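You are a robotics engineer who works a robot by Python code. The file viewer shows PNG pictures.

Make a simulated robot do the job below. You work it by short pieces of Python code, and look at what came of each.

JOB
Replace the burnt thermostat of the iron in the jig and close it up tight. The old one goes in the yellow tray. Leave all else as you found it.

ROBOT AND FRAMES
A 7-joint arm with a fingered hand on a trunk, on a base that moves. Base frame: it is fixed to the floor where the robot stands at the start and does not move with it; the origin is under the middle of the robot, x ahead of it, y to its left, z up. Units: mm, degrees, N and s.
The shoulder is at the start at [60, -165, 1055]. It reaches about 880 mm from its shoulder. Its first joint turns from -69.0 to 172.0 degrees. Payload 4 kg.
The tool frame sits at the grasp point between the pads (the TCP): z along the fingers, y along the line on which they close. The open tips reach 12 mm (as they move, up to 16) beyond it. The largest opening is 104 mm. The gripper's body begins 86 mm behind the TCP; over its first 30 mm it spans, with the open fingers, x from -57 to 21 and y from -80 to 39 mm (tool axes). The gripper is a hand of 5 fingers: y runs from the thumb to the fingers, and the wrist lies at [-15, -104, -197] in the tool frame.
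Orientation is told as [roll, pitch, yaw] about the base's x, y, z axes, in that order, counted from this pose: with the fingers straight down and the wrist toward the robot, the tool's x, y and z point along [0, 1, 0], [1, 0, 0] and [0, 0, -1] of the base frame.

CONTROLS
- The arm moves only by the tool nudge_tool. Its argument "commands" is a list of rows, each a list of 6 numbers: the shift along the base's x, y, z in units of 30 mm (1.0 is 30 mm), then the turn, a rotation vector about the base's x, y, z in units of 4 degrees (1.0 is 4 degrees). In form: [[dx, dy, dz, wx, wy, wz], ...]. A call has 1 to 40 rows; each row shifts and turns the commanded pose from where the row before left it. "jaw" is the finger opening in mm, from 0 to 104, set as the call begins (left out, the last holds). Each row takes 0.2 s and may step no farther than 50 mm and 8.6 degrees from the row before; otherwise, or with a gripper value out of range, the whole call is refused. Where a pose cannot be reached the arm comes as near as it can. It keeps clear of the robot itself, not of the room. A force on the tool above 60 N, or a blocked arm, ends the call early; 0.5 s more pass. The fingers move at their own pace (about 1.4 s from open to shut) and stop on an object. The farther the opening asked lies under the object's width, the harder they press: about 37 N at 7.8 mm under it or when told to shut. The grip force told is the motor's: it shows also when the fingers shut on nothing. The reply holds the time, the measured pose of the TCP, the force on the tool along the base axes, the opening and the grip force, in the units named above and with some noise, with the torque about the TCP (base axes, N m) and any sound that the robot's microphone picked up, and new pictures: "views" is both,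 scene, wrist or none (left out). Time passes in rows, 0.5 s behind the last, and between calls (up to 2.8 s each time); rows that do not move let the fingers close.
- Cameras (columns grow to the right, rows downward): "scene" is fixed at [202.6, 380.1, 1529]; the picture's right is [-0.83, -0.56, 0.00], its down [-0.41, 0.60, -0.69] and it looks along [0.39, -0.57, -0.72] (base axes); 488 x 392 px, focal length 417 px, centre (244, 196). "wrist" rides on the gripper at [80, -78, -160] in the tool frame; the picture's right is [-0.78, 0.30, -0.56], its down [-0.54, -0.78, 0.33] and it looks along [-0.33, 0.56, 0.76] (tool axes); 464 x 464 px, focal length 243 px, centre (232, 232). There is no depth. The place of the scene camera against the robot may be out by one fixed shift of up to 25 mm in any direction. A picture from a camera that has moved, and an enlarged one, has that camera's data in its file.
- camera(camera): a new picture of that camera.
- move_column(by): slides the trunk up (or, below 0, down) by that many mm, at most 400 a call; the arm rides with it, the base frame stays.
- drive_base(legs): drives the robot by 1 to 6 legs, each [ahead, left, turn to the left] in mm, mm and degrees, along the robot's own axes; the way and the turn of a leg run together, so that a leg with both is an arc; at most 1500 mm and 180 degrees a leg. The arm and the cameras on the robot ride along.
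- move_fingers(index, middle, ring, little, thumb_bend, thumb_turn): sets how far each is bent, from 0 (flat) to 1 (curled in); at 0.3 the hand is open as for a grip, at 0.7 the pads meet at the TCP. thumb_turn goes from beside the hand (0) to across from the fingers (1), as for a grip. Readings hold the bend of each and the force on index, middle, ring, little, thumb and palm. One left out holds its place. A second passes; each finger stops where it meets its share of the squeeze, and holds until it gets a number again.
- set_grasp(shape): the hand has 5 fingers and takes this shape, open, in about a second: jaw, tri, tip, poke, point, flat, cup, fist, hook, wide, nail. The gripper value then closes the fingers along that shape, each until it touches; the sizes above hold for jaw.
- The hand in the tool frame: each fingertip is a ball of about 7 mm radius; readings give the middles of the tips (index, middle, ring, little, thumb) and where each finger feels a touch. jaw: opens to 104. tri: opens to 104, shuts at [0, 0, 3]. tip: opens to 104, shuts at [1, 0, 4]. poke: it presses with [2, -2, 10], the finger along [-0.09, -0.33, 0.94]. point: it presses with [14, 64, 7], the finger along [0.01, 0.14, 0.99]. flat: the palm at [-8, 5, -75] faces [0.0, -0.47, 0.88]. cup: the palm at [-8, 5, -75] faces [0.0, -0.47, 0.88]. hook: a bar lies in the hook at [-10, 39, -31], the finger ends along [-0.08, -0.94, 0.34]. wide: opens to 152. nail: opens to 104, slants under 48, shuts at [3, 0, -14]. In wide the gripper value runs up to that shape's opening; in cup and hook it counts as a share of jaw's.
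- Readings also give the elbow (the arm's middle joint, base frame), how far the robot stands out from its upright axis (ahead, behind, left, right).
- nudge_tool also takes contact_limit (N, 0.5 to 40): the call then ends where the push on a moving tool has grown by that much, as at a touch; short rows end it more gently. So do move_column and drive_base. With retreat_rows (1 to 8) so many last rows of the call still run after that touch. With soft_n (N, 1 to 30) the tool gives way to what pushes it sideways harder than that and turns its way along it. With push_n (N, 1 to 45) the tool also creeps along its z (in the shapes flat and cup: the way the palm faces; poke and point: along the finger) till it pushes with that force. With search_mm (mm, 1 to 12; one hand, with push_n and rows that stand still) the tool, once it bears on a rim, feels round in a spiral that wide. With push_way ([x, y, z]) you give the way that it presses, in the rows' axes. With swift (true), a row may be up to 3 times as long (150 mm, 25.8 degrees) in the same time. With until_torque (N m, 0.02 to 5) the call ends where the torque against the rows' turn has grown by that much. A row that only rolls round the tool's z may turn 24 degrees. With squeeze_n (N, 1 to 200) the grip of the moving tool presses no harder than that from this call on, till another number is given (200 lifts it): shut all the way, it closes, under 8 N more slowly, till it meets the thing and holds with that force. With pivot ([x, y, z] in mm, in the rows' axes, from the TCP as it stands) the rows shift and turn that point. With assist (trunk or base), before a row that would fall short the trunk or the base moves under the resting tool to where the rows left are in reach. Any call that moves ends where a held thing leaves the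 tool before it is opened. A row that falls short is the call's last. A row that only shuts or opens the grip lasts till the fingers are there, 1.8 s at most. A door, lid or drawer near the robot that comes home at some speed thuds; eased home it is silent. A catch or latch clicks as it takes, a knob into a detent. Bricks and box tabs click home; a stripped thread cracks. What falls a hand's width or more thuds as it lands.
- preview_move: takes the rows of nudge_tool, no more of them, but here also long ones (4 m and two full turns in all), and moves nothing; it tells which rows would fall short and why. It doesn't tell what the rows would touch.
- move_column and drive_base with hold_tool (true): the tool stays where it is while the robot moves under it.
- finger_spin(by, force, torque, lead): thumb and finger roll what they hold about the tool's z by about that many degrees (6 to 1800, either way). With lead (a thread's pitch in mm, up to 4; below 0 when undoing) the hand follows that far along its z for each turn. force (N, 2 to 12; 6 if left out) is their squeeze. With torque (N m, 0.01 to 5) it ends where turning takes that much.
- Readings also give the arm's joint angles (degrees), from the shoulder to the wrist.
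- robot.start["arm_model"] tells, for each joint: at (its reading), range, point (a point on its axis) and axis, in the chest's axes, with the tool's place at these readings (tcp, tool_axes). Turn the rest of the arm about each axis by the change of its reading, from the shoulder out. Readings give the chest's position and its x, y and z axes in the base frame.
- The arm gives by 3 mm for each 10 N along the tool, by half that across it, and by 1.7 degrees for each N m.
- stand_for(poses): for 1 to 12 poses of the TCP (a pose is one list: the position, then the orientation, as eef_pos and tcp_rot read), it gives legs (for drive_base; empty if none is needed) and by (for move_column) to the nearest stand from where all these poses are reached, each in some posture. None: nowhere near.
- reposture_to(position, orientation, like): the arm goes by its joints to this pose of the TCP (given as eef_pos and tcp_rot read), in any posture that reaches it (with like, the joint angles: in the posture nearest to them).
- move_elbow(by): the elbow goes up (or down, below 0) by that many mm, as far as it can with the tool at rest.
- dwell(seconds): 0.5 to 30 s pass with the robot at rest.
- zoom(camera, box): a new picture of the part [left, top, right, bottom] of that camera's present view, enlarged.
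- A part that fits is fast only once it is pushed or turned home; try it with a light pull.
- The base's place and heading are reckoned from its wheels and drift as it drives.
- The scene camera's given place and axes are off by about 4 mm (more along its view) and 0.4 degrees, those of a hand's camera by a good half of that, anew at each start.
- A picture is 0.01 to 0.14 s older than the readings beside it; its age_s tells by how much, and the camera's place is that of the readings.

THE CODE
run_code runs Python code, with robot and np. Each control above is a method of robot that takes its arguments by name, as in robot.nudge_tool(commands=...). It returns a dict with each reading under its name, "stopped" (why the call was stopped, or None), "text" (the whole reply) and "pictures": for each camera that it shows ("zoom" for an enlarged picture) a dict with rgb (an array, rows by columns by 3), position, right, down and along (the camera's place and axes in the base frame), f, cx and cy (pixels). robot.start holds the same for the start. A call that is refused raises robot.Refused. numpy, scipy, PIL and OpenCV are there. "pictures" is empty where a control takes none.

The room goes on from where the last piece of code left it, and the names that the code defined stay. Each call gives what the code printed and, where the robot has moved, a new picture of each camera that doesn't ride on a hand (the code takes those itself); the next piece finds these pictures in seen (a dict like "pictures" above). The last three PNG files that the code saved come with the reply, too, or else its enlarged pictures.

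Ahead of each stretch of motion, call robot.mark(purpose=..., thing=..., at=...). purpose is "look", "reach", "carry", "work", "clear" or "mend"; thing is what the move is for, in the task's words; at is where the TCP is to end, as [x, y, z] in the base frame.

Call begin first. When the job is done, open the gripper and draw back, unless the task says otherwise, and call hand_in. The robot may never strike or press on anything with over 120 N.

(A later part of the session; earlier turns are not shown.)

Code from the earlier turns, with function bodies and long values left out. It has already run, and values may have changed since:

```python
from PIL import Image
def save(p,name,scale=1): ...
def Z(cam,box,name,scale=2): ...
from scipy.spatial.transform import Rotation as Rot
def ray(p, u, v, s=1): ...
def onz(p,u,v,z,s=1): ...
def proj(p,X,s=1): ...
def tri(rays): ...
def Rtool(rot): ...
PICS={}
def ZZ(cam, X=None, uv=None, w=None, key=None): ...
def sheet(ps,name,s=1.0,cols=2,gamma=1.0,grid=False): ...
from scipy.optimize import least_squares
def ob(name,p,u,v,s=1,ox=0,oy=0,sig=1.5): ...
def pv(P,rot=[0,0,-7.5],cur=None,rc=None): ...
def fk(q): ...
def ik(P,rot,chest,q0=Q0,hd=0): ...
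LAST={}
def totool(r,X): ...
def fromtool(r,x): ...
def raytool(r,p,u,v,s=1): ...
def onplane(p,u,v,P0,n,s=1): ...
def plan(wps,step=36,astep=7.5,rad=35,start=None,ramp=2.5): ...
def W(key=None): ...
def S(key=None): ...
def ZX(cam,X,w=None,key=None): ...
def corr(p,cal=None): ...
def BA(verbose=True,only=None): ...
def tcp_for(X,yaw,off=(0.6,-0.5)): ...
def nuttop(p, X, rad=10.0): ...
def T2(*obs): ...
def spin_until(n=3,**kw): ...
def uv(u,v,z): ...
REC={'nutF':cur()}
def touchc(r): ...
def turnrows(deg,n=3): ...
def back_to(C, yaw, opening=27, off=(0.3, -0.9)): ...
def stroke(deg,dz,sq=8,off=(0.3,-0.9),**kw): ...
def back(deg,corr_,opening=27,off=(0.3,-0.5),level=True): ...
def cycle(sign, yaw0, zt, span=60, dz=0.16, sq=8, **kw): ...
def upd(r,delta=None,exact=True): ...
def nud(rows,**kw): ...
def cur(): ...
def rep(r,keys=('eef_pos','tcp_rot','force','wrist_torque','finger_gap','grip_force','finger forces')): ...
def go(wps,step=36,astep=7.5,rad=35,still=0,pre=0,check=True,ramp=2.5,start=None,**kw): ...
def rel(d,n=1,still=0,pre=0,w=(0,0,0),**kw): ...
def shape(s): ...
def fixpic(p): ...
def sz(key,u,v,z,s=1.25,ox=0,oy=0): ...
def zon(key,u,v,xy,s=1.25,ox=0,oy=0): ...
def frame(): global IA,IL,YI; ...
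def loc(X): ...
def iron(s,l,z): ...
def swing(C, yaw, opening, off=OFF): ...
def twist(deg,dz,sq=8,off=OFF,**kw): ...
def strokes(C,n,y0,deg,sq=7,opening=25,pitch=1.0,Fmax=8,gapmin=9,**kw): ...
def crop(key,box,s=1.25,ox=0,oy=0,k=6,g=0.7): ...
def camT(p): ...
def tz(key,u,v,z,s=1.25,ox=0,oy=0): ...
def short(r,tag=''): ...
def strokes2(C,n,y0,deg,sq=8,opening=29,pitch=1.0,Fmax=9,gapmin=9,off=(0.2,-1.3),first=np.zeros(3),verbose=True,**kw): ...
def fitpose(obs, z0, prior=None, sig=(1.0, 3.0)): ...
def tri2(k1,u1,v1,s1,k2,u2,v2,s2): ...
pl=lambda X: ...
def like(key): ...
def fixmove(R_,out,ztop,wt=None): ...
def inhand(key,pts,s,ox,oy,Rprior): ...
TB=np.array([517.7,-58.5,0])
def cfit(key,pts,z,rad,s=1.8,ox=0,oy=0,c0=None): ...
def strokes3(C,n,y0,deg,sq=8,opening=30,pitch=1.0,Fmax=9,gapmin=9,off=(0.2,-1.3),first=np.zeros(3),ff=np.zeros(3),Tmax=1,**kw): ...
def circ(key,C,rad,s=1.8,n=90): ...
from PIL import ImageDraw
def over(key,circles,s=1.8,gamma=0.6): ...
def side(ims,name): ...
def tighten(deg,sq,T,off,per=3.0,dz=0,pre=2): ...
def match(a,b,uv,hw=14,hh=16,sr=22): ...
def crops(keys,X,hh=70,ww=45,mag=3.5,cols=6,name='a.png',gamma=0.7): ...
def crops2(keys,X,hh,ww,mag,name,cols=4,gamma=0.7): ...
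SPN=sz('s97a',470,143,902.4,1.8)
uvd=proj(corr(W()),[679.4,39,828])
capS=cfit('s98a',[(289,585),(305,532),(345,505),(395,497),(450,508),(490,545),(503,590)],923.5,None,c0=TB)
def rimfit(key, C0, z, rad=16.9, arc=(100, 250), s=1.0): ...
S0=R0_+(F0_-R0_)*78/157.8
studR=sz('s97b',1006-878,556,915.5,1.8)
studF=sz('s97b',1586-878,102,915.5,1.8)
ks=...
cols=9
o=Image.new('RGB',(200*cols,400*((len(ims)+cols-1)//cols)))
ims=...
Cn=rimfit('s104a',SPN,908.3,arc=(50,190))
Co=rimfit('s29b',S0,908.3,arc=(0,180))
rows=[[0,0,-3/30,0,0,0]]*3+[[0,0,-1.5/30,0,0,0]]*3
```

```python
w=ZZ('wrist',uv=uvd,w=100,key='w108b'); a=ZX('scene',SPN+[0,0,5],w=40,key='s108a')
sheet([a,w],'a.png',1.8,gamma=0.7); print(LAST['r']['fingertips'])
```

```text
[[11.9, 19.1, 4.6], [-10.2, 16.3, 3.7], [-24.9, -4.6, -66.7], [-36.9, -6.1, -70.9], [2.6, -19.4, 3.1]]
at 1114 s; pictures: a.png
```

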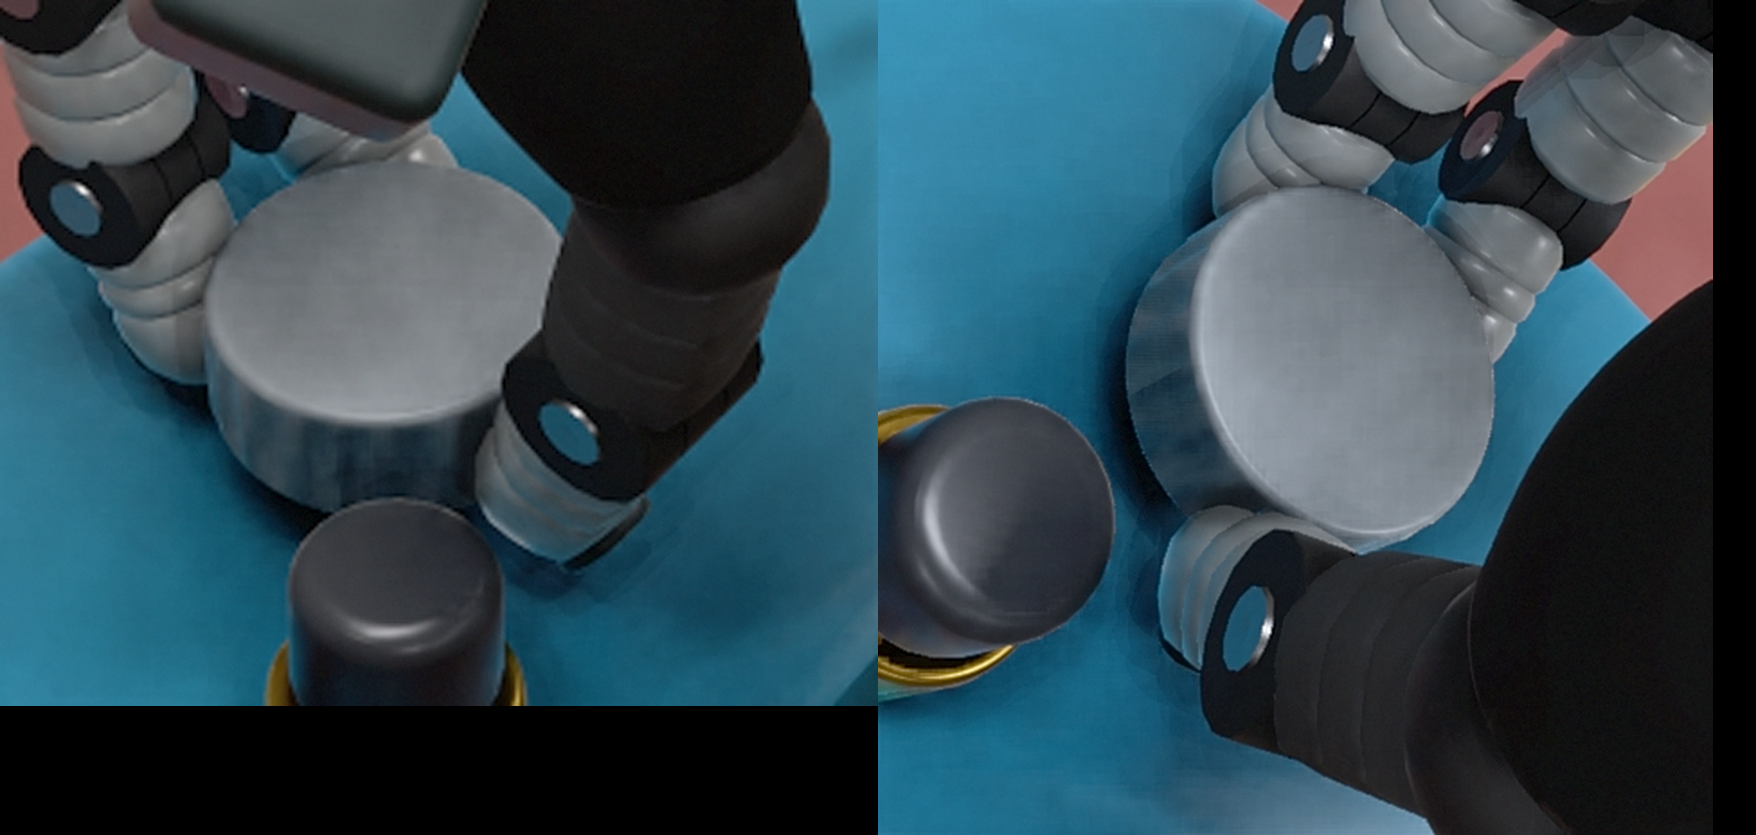

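```python
def fitcyl(obs,C0,rad,zprior=None):
    # obs: (key,pts,dz,ox,shift)
    a=np.linspace(0,2*np.pi,721)
    def f(x):
        R=Rot.from_rotvec([x[3],x[4],0],degrees=True).as_matrix(); r=[]
        for k,pts,dz,ox,sh in obs:
            P=x[:3]+sh+np.c_[rad*np.cos(a),rad*np.sin(a),dz+0*a]@R.T
            U=proj(corr(PICS[k]),P,1.8)+[ox,0]; c=U.mean(0)
            for u in np.array(pts,float):
                d=np.linalg.norm(U-u,axis=1); i=d.argmin(); t=U[(i+1)%720]-U[i-1]; t/=np.linalg.norm(t); n=np.array([t[1],-t[0]]); n*=np.sign(n@(U[i]-c)); r.append(n@(u-U[i])/2)
        if zprior: r.append((x[2]-zprior[0])/zprior[1])
        return np.array(r)
    res=least_squares(f,np.r_[C0,0,0],diff_step=None,x_scale=1.0); return res.x,np.sqrt(np.mean(res.fun**2))
capW=cfit('w108b',[(1000,397),(1060,416),(1100,458),(1115,520),(1100,578),(950,408)],923.5,9.4,ox=878,c0=TB); sh=np.r_[(capW-capS)[:2],0]; print(sh)
Z=np.zeros(3)
obs=[('s108a',[(206,300),(220,240),(262,195),(320,167),(390,159),(460,170),(525,200),(560,240),(225,360),(275,402),(340,423),(410,423),(480,398)],0,0,Z),
('s108a',[(210,410),(235,460),(285,497),(320,509),(470,497)],-11.8,0,Z),
('w108b',[(1190,335),(1196,275),(1225,215),(1270,191),(1320,187),(1380,207),(1430,248),(1472,305),(1494,400),(1480,470),(1440,520),(1200,400),(1235,465),(1290,515)],0,878,sh),
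('w108b',[(1126,360),(1135,305),(1160,260),(1132,415),(1155,470),(1190,508)],-11.8,878,sh)]
for zp in (None,(915.8,0.3)):
    x,rms=fitcyl(obs,[544,-95,916],16.9,zp); R=Rot.from_rotvec([x[3],x[4],0],degrees=True).as_matrix()
    print(x,round(rms,2),'bore mouth',x[:3]+R@[0,0,-11.8]-SPN)
```

```text
[-2.  0.  0.]
[545.5 -93.4 915.8  -1.    3.6] 1.6 bore mouth [3.4 2.5 1.6]
[545.5 -93.5 915.8  -1.    3.6] 1.57 bore mouth [3.4 2.5 1.6]
at 1114 s; pictures: none, as the robot has not moved
```

```python
robot.mark(purpose='mend',thing='dial',at=[537.5,-98.3,907])
rows=[[-3.9/60,-2.65/60,0.2/30,0.5/4,-1.8/4,0]]*2+[[0]*6]+[[0,0,-1.5/30,0,0,0]]*4
r=rep(nud(rows,contact_limit=2.5))
w=ZZ('wrist',uv=uvd,w=100,key='w109b'); a=ZX('scene',SPN+[0,0,5],w=40,key='s109a'); print(rimfit('s109a',SPN,910,arc=(50,190))-SPN*[1,1,0])
sheet([a,w],'a.png',1.8,gamma=0.7)
```

```text
t 1116.3 est [536.3 -99.4 908.1] eef_pos=[536.3, -99.4, 908.1] tcp_rot=[1.9, -2.8, -14.0] force=[-0.1, 0.1, -0.6] wrist_torque=[0.01, -0.04, -0.03] finger_gap=20.7 grip_force=13.1 finger forces=[10.3, 12.8, 0.0, 0.0, 12.2, 0.0]
   > touch: [[10.5, 17.0, 5.2], [-6.9, 13.9, 3.7], -, -, [1.8, -14.3, 3.2]]
   > stopped in row 7: the force on the tool changed by as much as was asked; the commanded pose now lies on the row's line, as far along as the tool got
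[  2.   -2.8 910. ]
at 1116 s; pictures: scene, a.png
```

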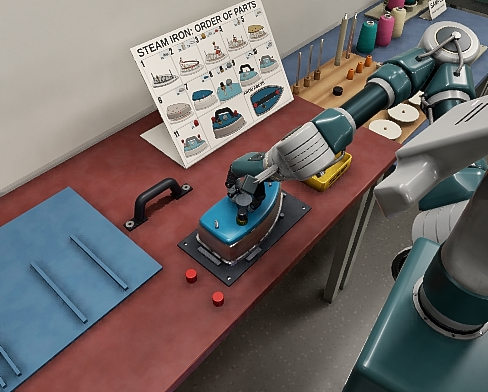

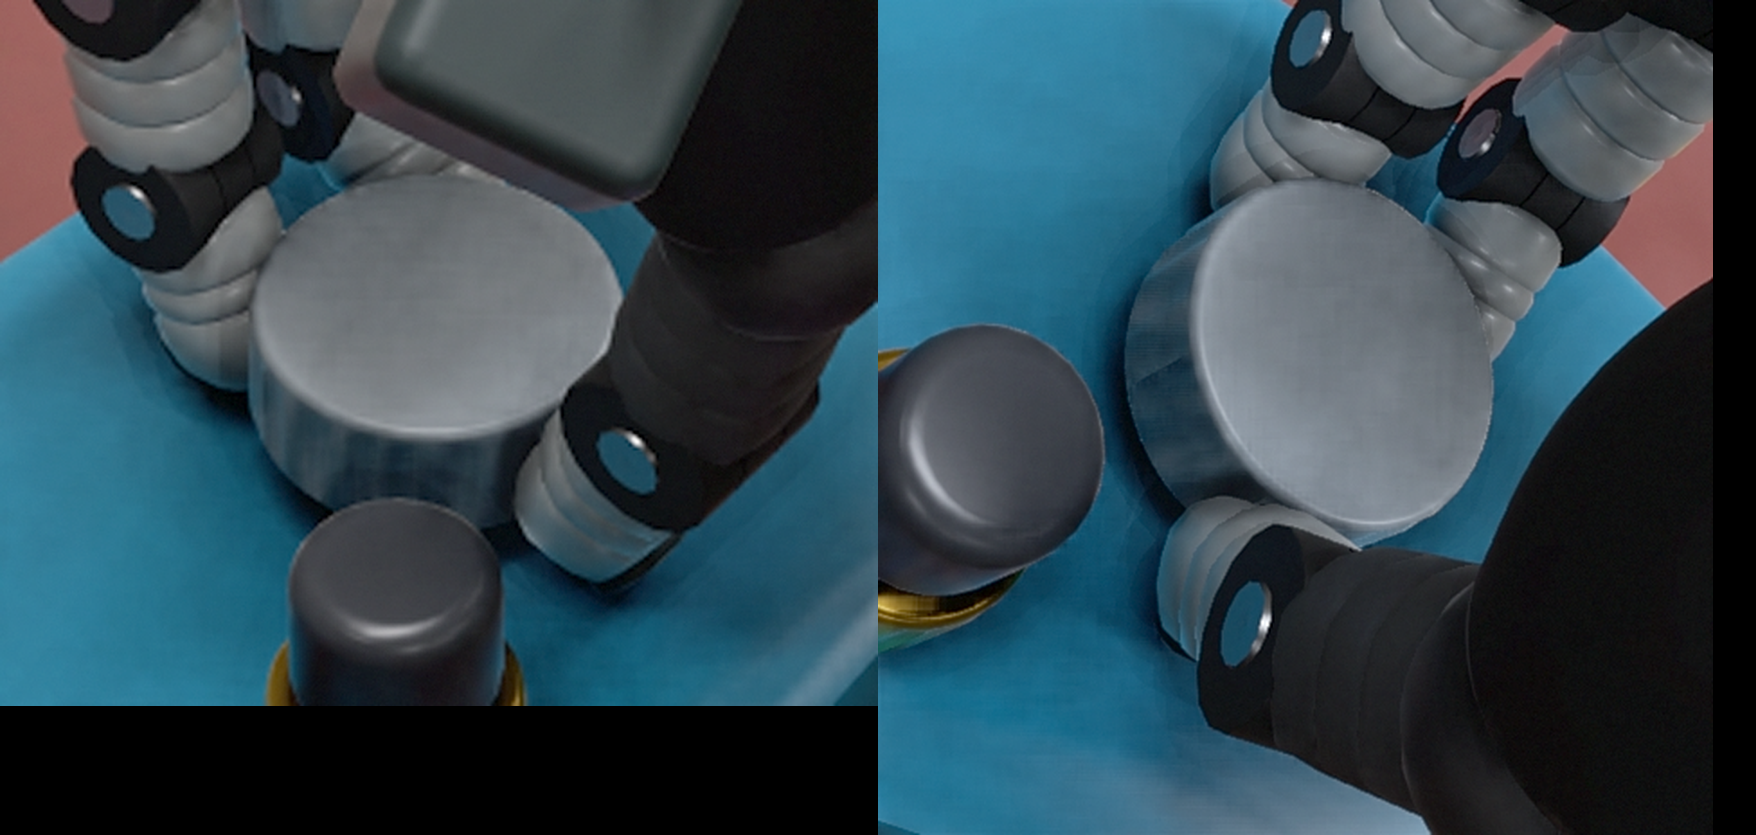

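```python
capW=cfit('w109b',[(985,324),(1045,343),(1088,388),(1105,450),(1088,512),(935,336)],923.5,9.4,ox=878,c0=TB); sh=np.r_[(capW-capS)[:2],0]; print(sh)
obs=[('s109a',[(249,315),(262,258),(300,212),(365,182),(435,174),(500,184),(560,212),(605,258),(622,310),(268,372),(318,416),(385,438),(455,438),(525,415)],0,0,Z),
('s109a',[(253,425),(275,472),(315,505),(505,522)],-11.8,0,Z),
('w109b',[(1190,330),(1196,270),(1225,208),(1270,184),(1320,179),(1380,198),(1430,240),(1472,298),(1493,390),(1480,460),(1440,512),(1200,395),(1235,460),(1290,508)],0,878,sh),
('w109b',[(1125,355),(1134,300),(1160,255),(1131,410),(1155,465),(1188,500)],-11.8,878,sh)]
for zp in (None,(912.3,0.1)):
    x,rms=fitcyl(obs,[542,-96,912],16.9,zp); R=Rot.from_rotvec([x[3],x[4],0],degrees=True).as_matrix()
    print(x,round(rms,2),'bore mouth',x[:3]+R@[0,0,-11.8]-SPN)
print(LAST['r']['fingertips'],[ (cur()[:3]+Rtool(cur()[3:])@np.array(t))[2]-7 for t in LAST['r']['fingertips']])
```

```text
[-0.   0.7  0. ]
[542.5 -96.6 912.7  -0.    1.1] 1.54 bore mouth [ 0.9 -0.5 -1.5]
[542.7 -96.8 912.3  -0.1   1. ] 1.53 bore mouth [ 1.1 -0.7 -1.9]
[[12.7, 19.0, 5.0], [-9.8, 17.3, 3.2], [-24.9, -4.6, -66.7], [-36.9, -6.1, -70.9], [1.8, -18.0, 3.3]] [np.float64(897.4574286427381), np.float64(898.4261457491253), np.float64(966.6344552706732), np.float64(970.3564729085999), np.float64(896.9860640840209)]
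at 1116 s; pictures: none, as the robot has not moved
```

```python
rows=[[-0.7/30,0.4/30,-0.3/30,0,0,0],[0,0,-1.0/30,0,0,0],[0,0,-0.9/30,0,0,0]]
r=rep(nud(rows,contact_limit=3))
a=ZX('scene',SPN+[0,0,5],w=40,key='s110a'); print(rimfit('s110a',SPN,910,arc=(50,190))-SPN*[1,1,0])
c=cur()
r=go([[c[0]+1.5,c[1]+1.2,915,1,-1.5,-14],[SPN[0],SPN[1],926,0,0,-14]],pre=3,jaw=42,step=8,rad=4)
b=ZX('scene',SPN+[0,0,5],w=40,key='s110b'); print(rimfit('s110b',SPN,908.3,arc=(50,190))-SPN*[1,1,0])
sheet([a,b],'a.png',1.8,gamma=0.7)
```

```text
t 1117.4 est [535.8 -99.1 908.2] eef_pos=[535.8, -99.1, 908.2] tcp_rot=[1.9, -2.8, -14.0] force=[-1.2, 0.1, 2.2] wrist_torque=[0.02, 0.03, 0.0] finger_gap=20.6 grip_force=15.0 finger forces=[9.9, 11.7, 0.0, 0.0, 14.3, 0.0]
   > touch: [[9.1, 17.3, 5.4], [-6.1, 12.8, 3.7], -, -, [2.4, -14.8, 4.0]]
   > stopped in row 3: the force on the tool changed by as much as was asked; the commanded pose now lies on the row's line, as far along as the tool got
[  1.   -2.6 910. ]
t 1120.2 est [542.  -95.3 926.9] eef_pos=[542.5, -94.6, 927.7] tcp_rot=[0.2, -0.4, -13.9] force=[0.3, 0.1, 0.5] wrist_torque=[0.0, -0.01, 0.01] finger_gap=42.9 grip_force=0.0 finger forces=[0.0, 0.0, 0.0, 0.0, 0.0, 0.0]
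[ -0.2  -1.2 908.3]
at 1120 s; pictures: scene, a.png
```

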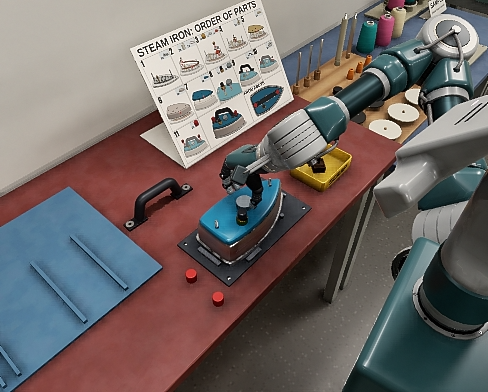

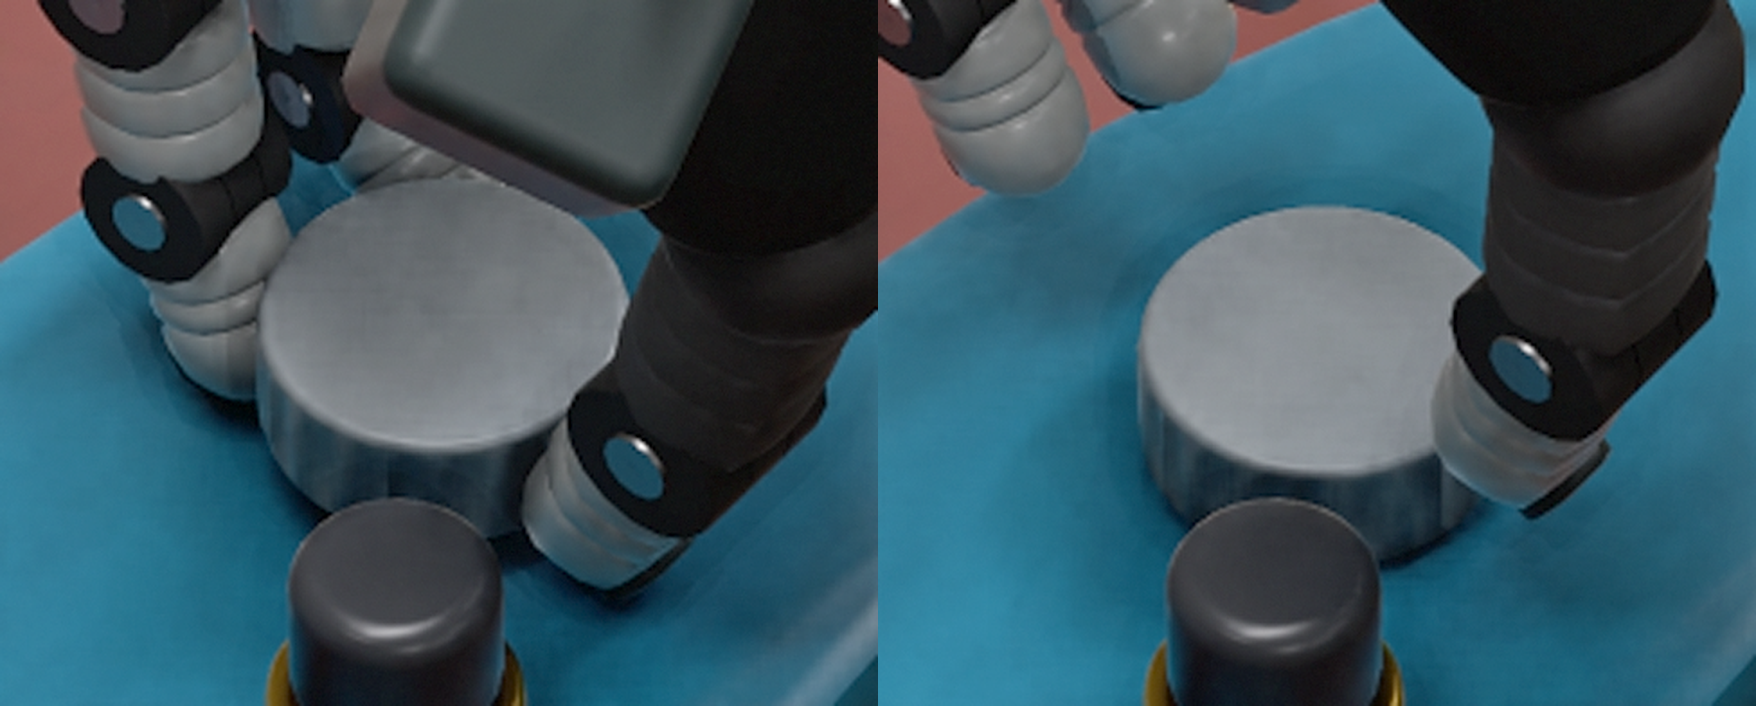

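```python
robot.mark(purpose='work',thing='dial',at=[541.4,-96.3,919.5])
c=cur()
r=go([[SPN[0],SPN[1]-0.4,922.5,-14]],pre=2,jaw=4,step=3)
r=rep(nud([[0,0,-1.2/30,0,0,0]]*4,contact_limit=3))
r=rep(nud([[0]*6]*8,push_n=30))
b=ZX('scene',SPN+[0,0,5],w=40,key='s111a'); print(rimfit('s111a',SPN,908.3,arc=(140,260))-SPN*[1,1,0])
h=ZX('scene',[737,-42,840],w=115,key='s111b')
sheet([b],'a.png',1.8,gamma=0.7); sheet([h],'b.png',3.0,gamma=0.7)
```

```text
t 1123.0 est [541.3 -96.3 922.7] eef_pos=[541.1, -96.0, 923.0] tcp_rot=[-0.2, -0.1, -13.9] force=[0.0, 0.4, -0.3] wrist_torque=[0.01, -0.01, 0.01] finger_gap=2.5 grip_force=0.1 finger forces=[0.1, 0.0, 0.0, 0.1, 0.0, 0.0]
t 1124.1 est [540.8 -95.7 923.4] eef_pos=[540.8, -95.7, 923.4] tcp_rot=[-0.2, -0.1, -13.8] force=[-0.2, -0.8, 2.6] wrist_torque=[-0.02, 0.01, -0.01] finger_gap=3.9 grip_force=0.0 finger forces=[0.0, 0.1, 0.1, 0.0, 1.0, 0.0]
   > touch: [-, -, -, -, [3.2, -13.0, 12.0]]
   > stopped in row 3: the force on the tool changed by as much as was asked; the commanded pose now lies on the row's line, as far along as the tool got
t 1126.2 est [539.3 -94.2 921.2] eef_pos=[539.3, -94.2, 921.2] tcp_rot=[0.4, -0.6, -14.0] force=[-3.7, -0.5, 34.1] wrist_torque=[0.13, 0.29, 0.05] finger_gap=0.8 grip_force=0.1 finger forces=[3.2, 0.0, 0.0, 0.0, 30.9, 0.1]
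   > mean force: [-3.78, -0.23, 25.27]
   > touch: [[4.4, 10.9, 11.4], -, -, -, [1.9, -10.5, 12.1]]
   > heard: snap
[ -0.4  -0.4 908.3]
at 1126 s; pictures: scene, a.png, b.png
```

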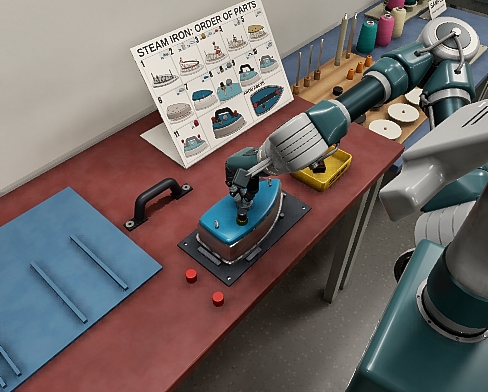

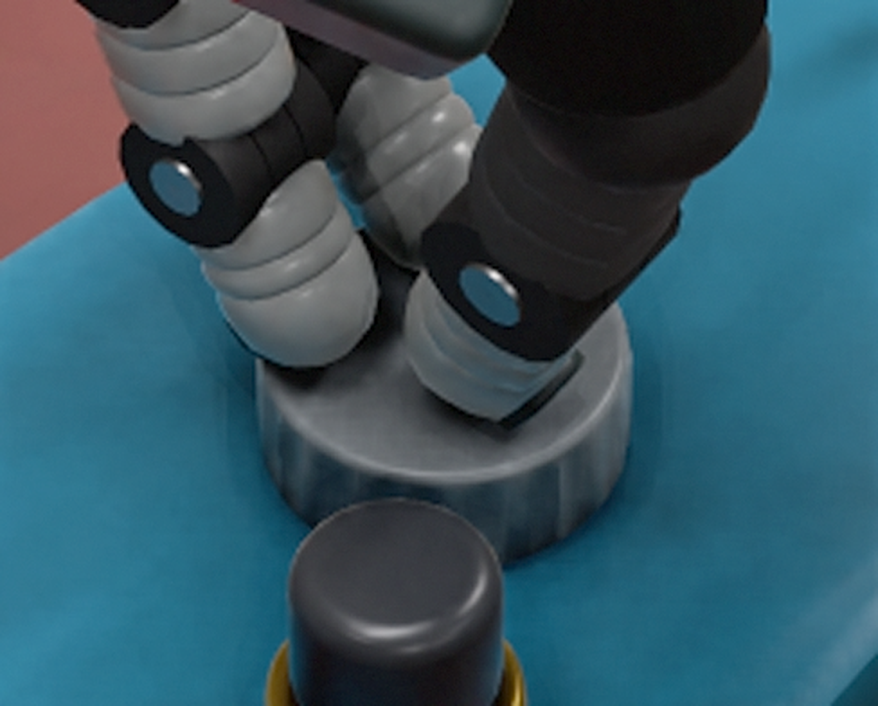

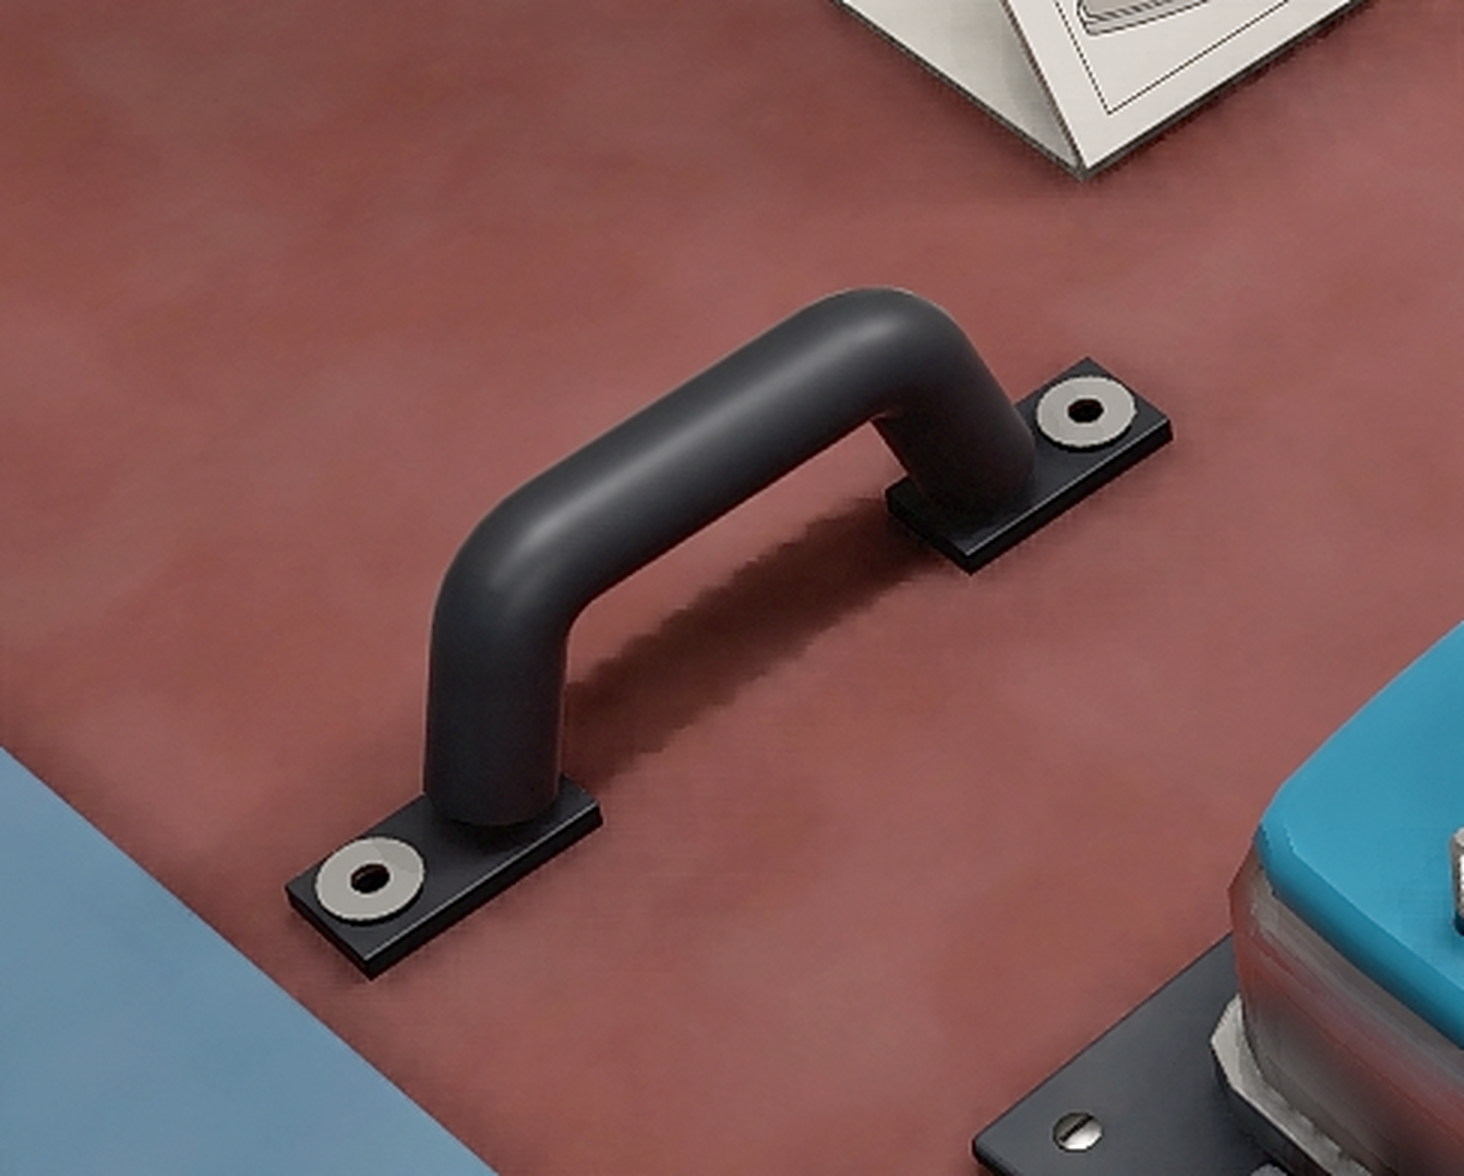

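```python
r=rel([1.0,-1.0,19],n=3)
Dn=np.array([541.3,-96.4,908.6]); G=tcp_for(Dn,-14,off=(0.3,-1.5))
c=cur()
r=go([[G[0],G[1],max(c[2]-2,922),-14],[G[0],G[1],G[2],-14]],pre=4,jaw=44,step=7,rad=2)
r=rel([0,0,0],n=4,jaw=0,squeeze_n=4)
ZX('scene',SPN+[0,0,5],w=40,key='s112a')
r=rep(nud([[0,0,0.5/30,0,0,0]]*6+[[0]*6]*3,contact_limit=3))
ZX('scene',SPN+[0,0,5],w=40,key='s112b'); print('dial', match(PICS['s112a'],PICS['s112b'],(215,255),60,20,16),'cam',match(PICS['s112a'],PICS['s112b'],(170,50),60,30,18))
sheet([PICS['s112a'],PICS['s112b']],'a.png',1.8,gamma=0.7)
```

```text
t 1127.3 est [540.3 -97.2 926.2] eef_pos=[540.3, -97.4, 924.4] tcp_rot=[-0.1, -0.1, -13.8] force=[0.3, 0.4, -0.1] wrist_torque=[-0.02, 0.01, -0.05] finger_gap=5.4 grip_force=0.1 finger forces=[0.0, 0.1, 0.0, 0.0, 0.0, 0.1]
t 1130.0 est [544.2 -96.8 908.5] eef_pos=[545.8, -96.6, 908.3] tcp_rot=[-0.4, 0.1, -14.1] force=[0.4, -1.6, 4.1] wrist_torque=[0.06, 0.08, 0.01] finger_gap=43.5 grip_force=0.1 finger forces=[0.8, 0.0, 0.0, 0.0, 2.7, 0.0]
   > touch: [[12.2, 30.5, 11.8], -, -, -, [3.3, -33.7, 12.3]]
t 1131.3 est [544.4 -96.2 908.8] eef_pos=[544.7, -95.2, 909.4] tcp_rot=[-0.3, 0.0, -14.1] force=[1.5, 0.2, 5.4] wrist_torque=[0.0, -0.1, -0.03] finger_gap=26.0 grip_force=4.1 finger forces=[5.9, 0.1, 0.0, 0.0, 1.3, 0.1]
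   > mean force: [-0.83, 0.09, 4.6]
   > touch: [[8.7, 16.1, 11.3], -, -, -, [-2.3, -21.3, 2.6]]
t 1133.3 est [544.2 -96.1 911.1] eef_pos=[543.7, -95.9, 909.4] tcp_rot=[-0.4, 0.2, -14.1] force=[0.1, 1.4, -2.4] wrist_torque=[0.0, -0.04, -0.06] finger_gap=26.0 grip_force=4.1 finger forces=[2.0, 2.2, 0.0, 0.0, 5.1, 0.1]
   > mean force: [-0.48, 1.28, -2.36]
   > touch: [[5.7, 12.3, 4.0], [-7.2, 12.2, 3.6], -, -, [-1.2, -20.0, 1.8]]
dial (array([ 1. , -4.8]), 1.0) cam (array([ 4., -2.]), 0.95)
at 1133 s; pictures: scene, a.png
```

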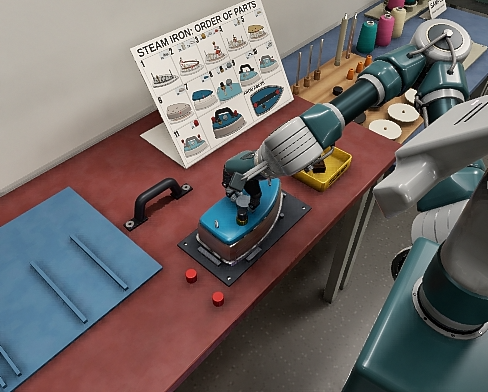

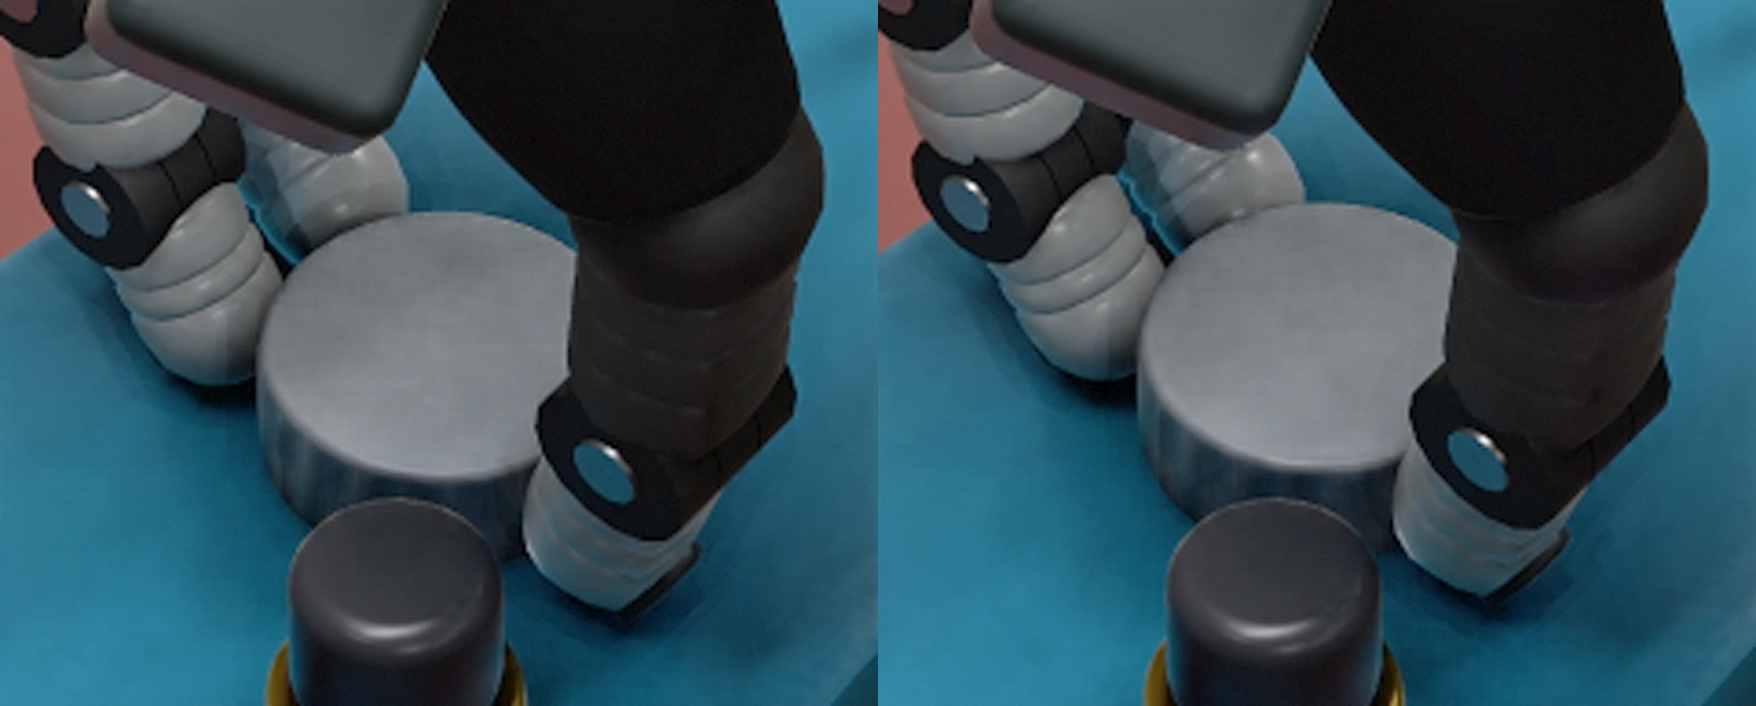

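```python
PICS['s112c']=like('s29b')
sheet([PICS['s97c'],PICS['s112c']],'a.png',1.8,gamma=0.7)
crops(['s21a','s29b','s39a','s97c','s112c'],iron(0,0,895),hh=70,ww=40,name='b.png')
```

```text
at 1133 s; pictures: a.png, b.png
```

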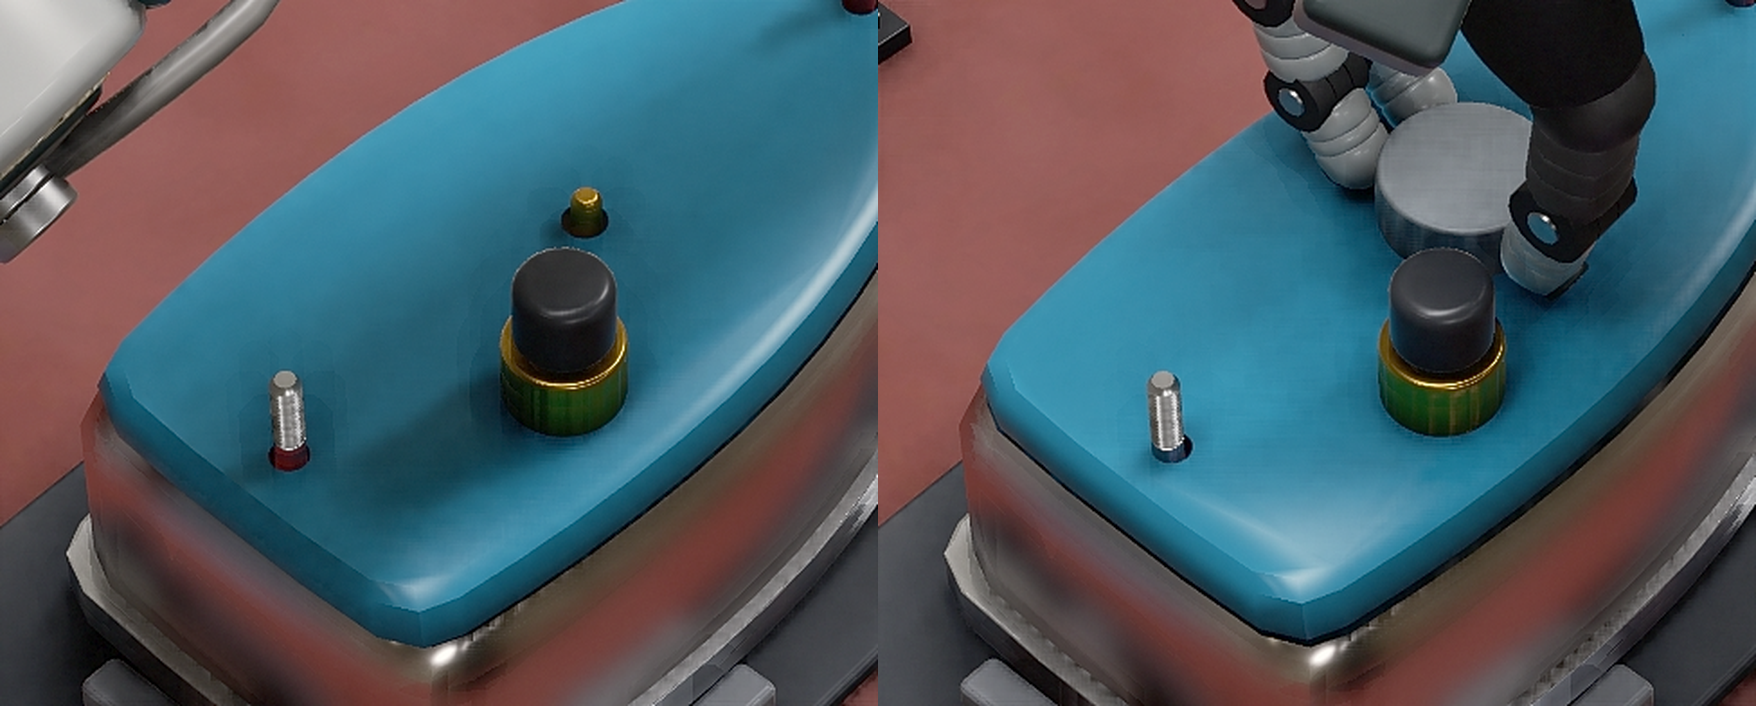

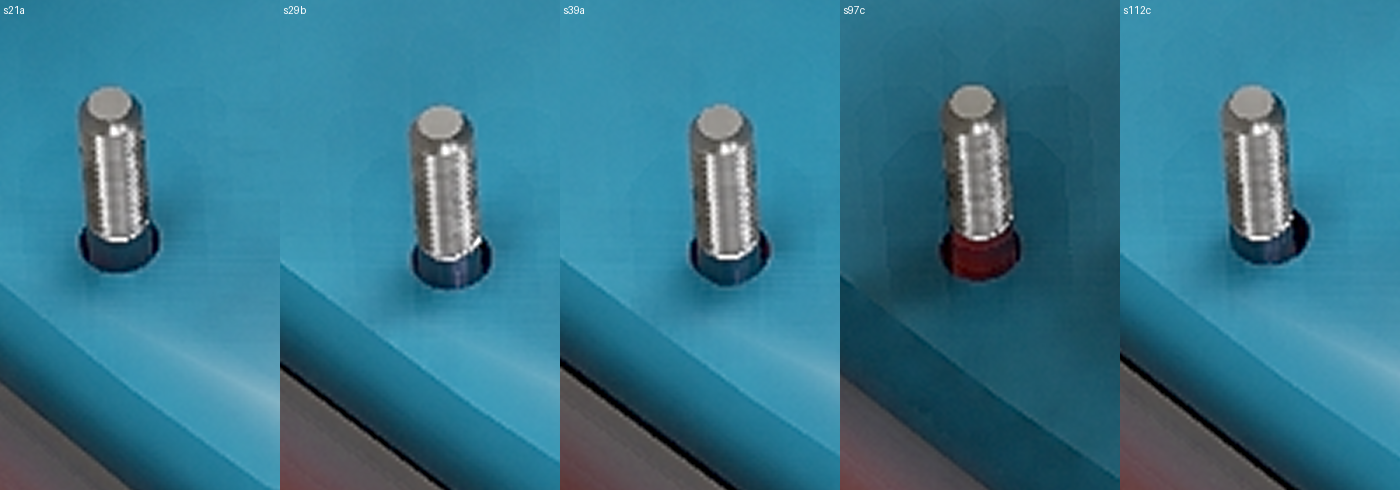

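```python
WR=sz('s111b',370,878,826.9,3.0); WF=sz('s111b',1085,411,826.9,3.0); HA=(WF-WR); LH=np.linalg.norm(HA); HA/=LH; HY=np.degrees(np.arctan2(HA[0],-HA[1])); HM=(WR+WF)/2
print(WR,WF,LH,HY,HM,REC['handle'])
G=tcp_for([HM[0],HM[1],876.0],HY,off=(0,-0.3))
robot.mark(purpose='reach',thing='handle',at=list(G))
c=cur()
r=go([[c[0],c[1],945,-14],[G[0]-10,G[1]-3,935,HY],[G[0],G[1],902,HY]],pre=2,jaw=44,still=1)
a=ZX('scene',iron(78,0,900),w=90,key='s113a'); w=ZX('wrist',HM+[0,20,20],w=260,key='w113a')
sheet([a,w],'a.png',1.8,gamma=0.7)
```

```text
[752.2  35.3 826.9] [ 722.8 -120.3  826.9] 158.38581046844732 -10.705163067555103 [737.5 -42.5 826.9] [737.4 -42.7 876.    0.    0.  -10.2]
t 1137.0 est [737.6 -42.4 901.3] eef_pos=[737.3, -42.3, 900.4] tcp_rot=[0.0, -0.1, -10.6] force=[0.3, -1.0, 0.1] wrist_torque=[0.02, -0.01, 0.03] finger_gap=43.3 grip_force=0.1 finger forces=[0.1, 0.0, 0.0, 0.0, 0.0, 0.0]
at 1137 s; pictures: scene, a.png
```

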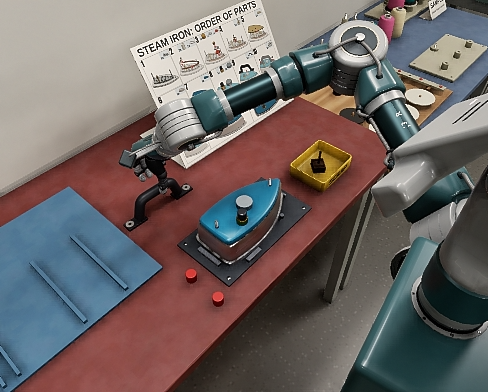

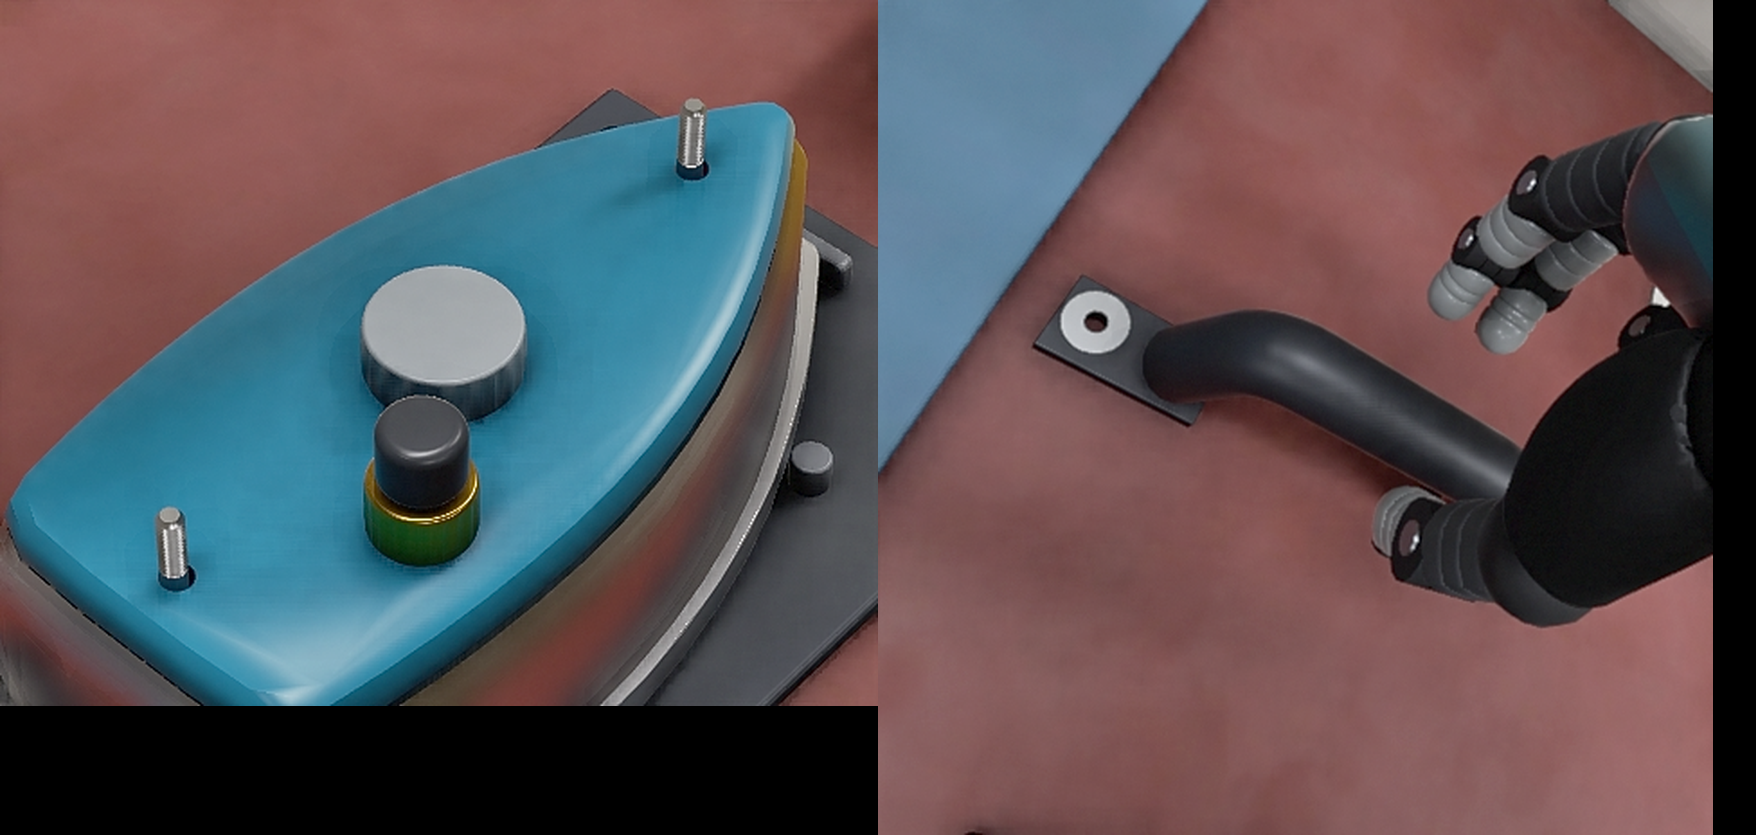

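```python
a=ZX('scene',iron(0,0,908),w=20,key='s113b'); b=ZX('scene',iron(157.8,0,908),w=20,key='s113c')
c1=ZX('scene',WR,w=16,key='s113d'); c2=ZX('scene',WF,w=16,key='s113e'); w=ZX('wrist',WR,w=40,key='w113b')
sheet([a,b,c1,c2,w],'a.png',1.25,cols=3,gamma=0.6)
print(proj(corr(a),studR,1.25),proj(corr(b),studF,1.25)+[610,0],sz('w113a',1096,321,826.9,1.8,878))
r=go([[G[0],G[1],876,HY]],step=13,contact_limit=3)
r=rel([0,0,0],n=4,jaw=0,squeeze_n=12); print(r['fingertips'])
a=ZX('scene',[737,-42,840],w=115,key='s114a'); uvh=proj(corr(W()),HM+[0,30,20]); w=ZZ('wrist',uv=uvh,w=220,key='w114a')
sheet([a,w],'b.png',1.8,gamma=0.7)
```

```text
[300.3 194.7] [921.2 192.3] [751.9  35.6 826.9]
t 1138.5 est [737.8 -42.  875.9] eef_pos=[737.8, -41.0, 875.8] tcp_rot=[0.1, -0.1, -10.6] force=[0.4, 0.2, -0.7] wrist_torque=[0.02, -0.02, 0.02] finger_gap=43.3 grip_force=0.0 finger forces=[0.0, 0.1, 0.0, 0.1, 0.0, 0.0]
t 1140.6 est [737.7 -42.  875.4] eef_pos=[737.5, -41.9, 874.0] tcp_rot=[0.1, -0.1, -10.6] force=[-0.3, 0.3, -0.3] wrist_torque=[-0.04, 0.01, -0.01] finger_gap=15.8 grip_force=11.9 finger forces=[5.9, 6.3, 0.0, 0.0, 12.3, 0.0]
   > mean force: [-0.12, 0.04, 0.08]
   > touch: [[8.1, 10.9, 2.8], [-8.2, 11.2, 2.8], -, -, [0.0, -11.8, 2.2]]
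[[8.2, 15.4, 4.5], [-8.2, 14.9, 3.8], [-23.4, -7.9, -61.8], [-35.6, -7.2, -68.1], [0.1, -17.0, 2.4]]
at 1141 s; pictures: scene, a.png, b.png
```

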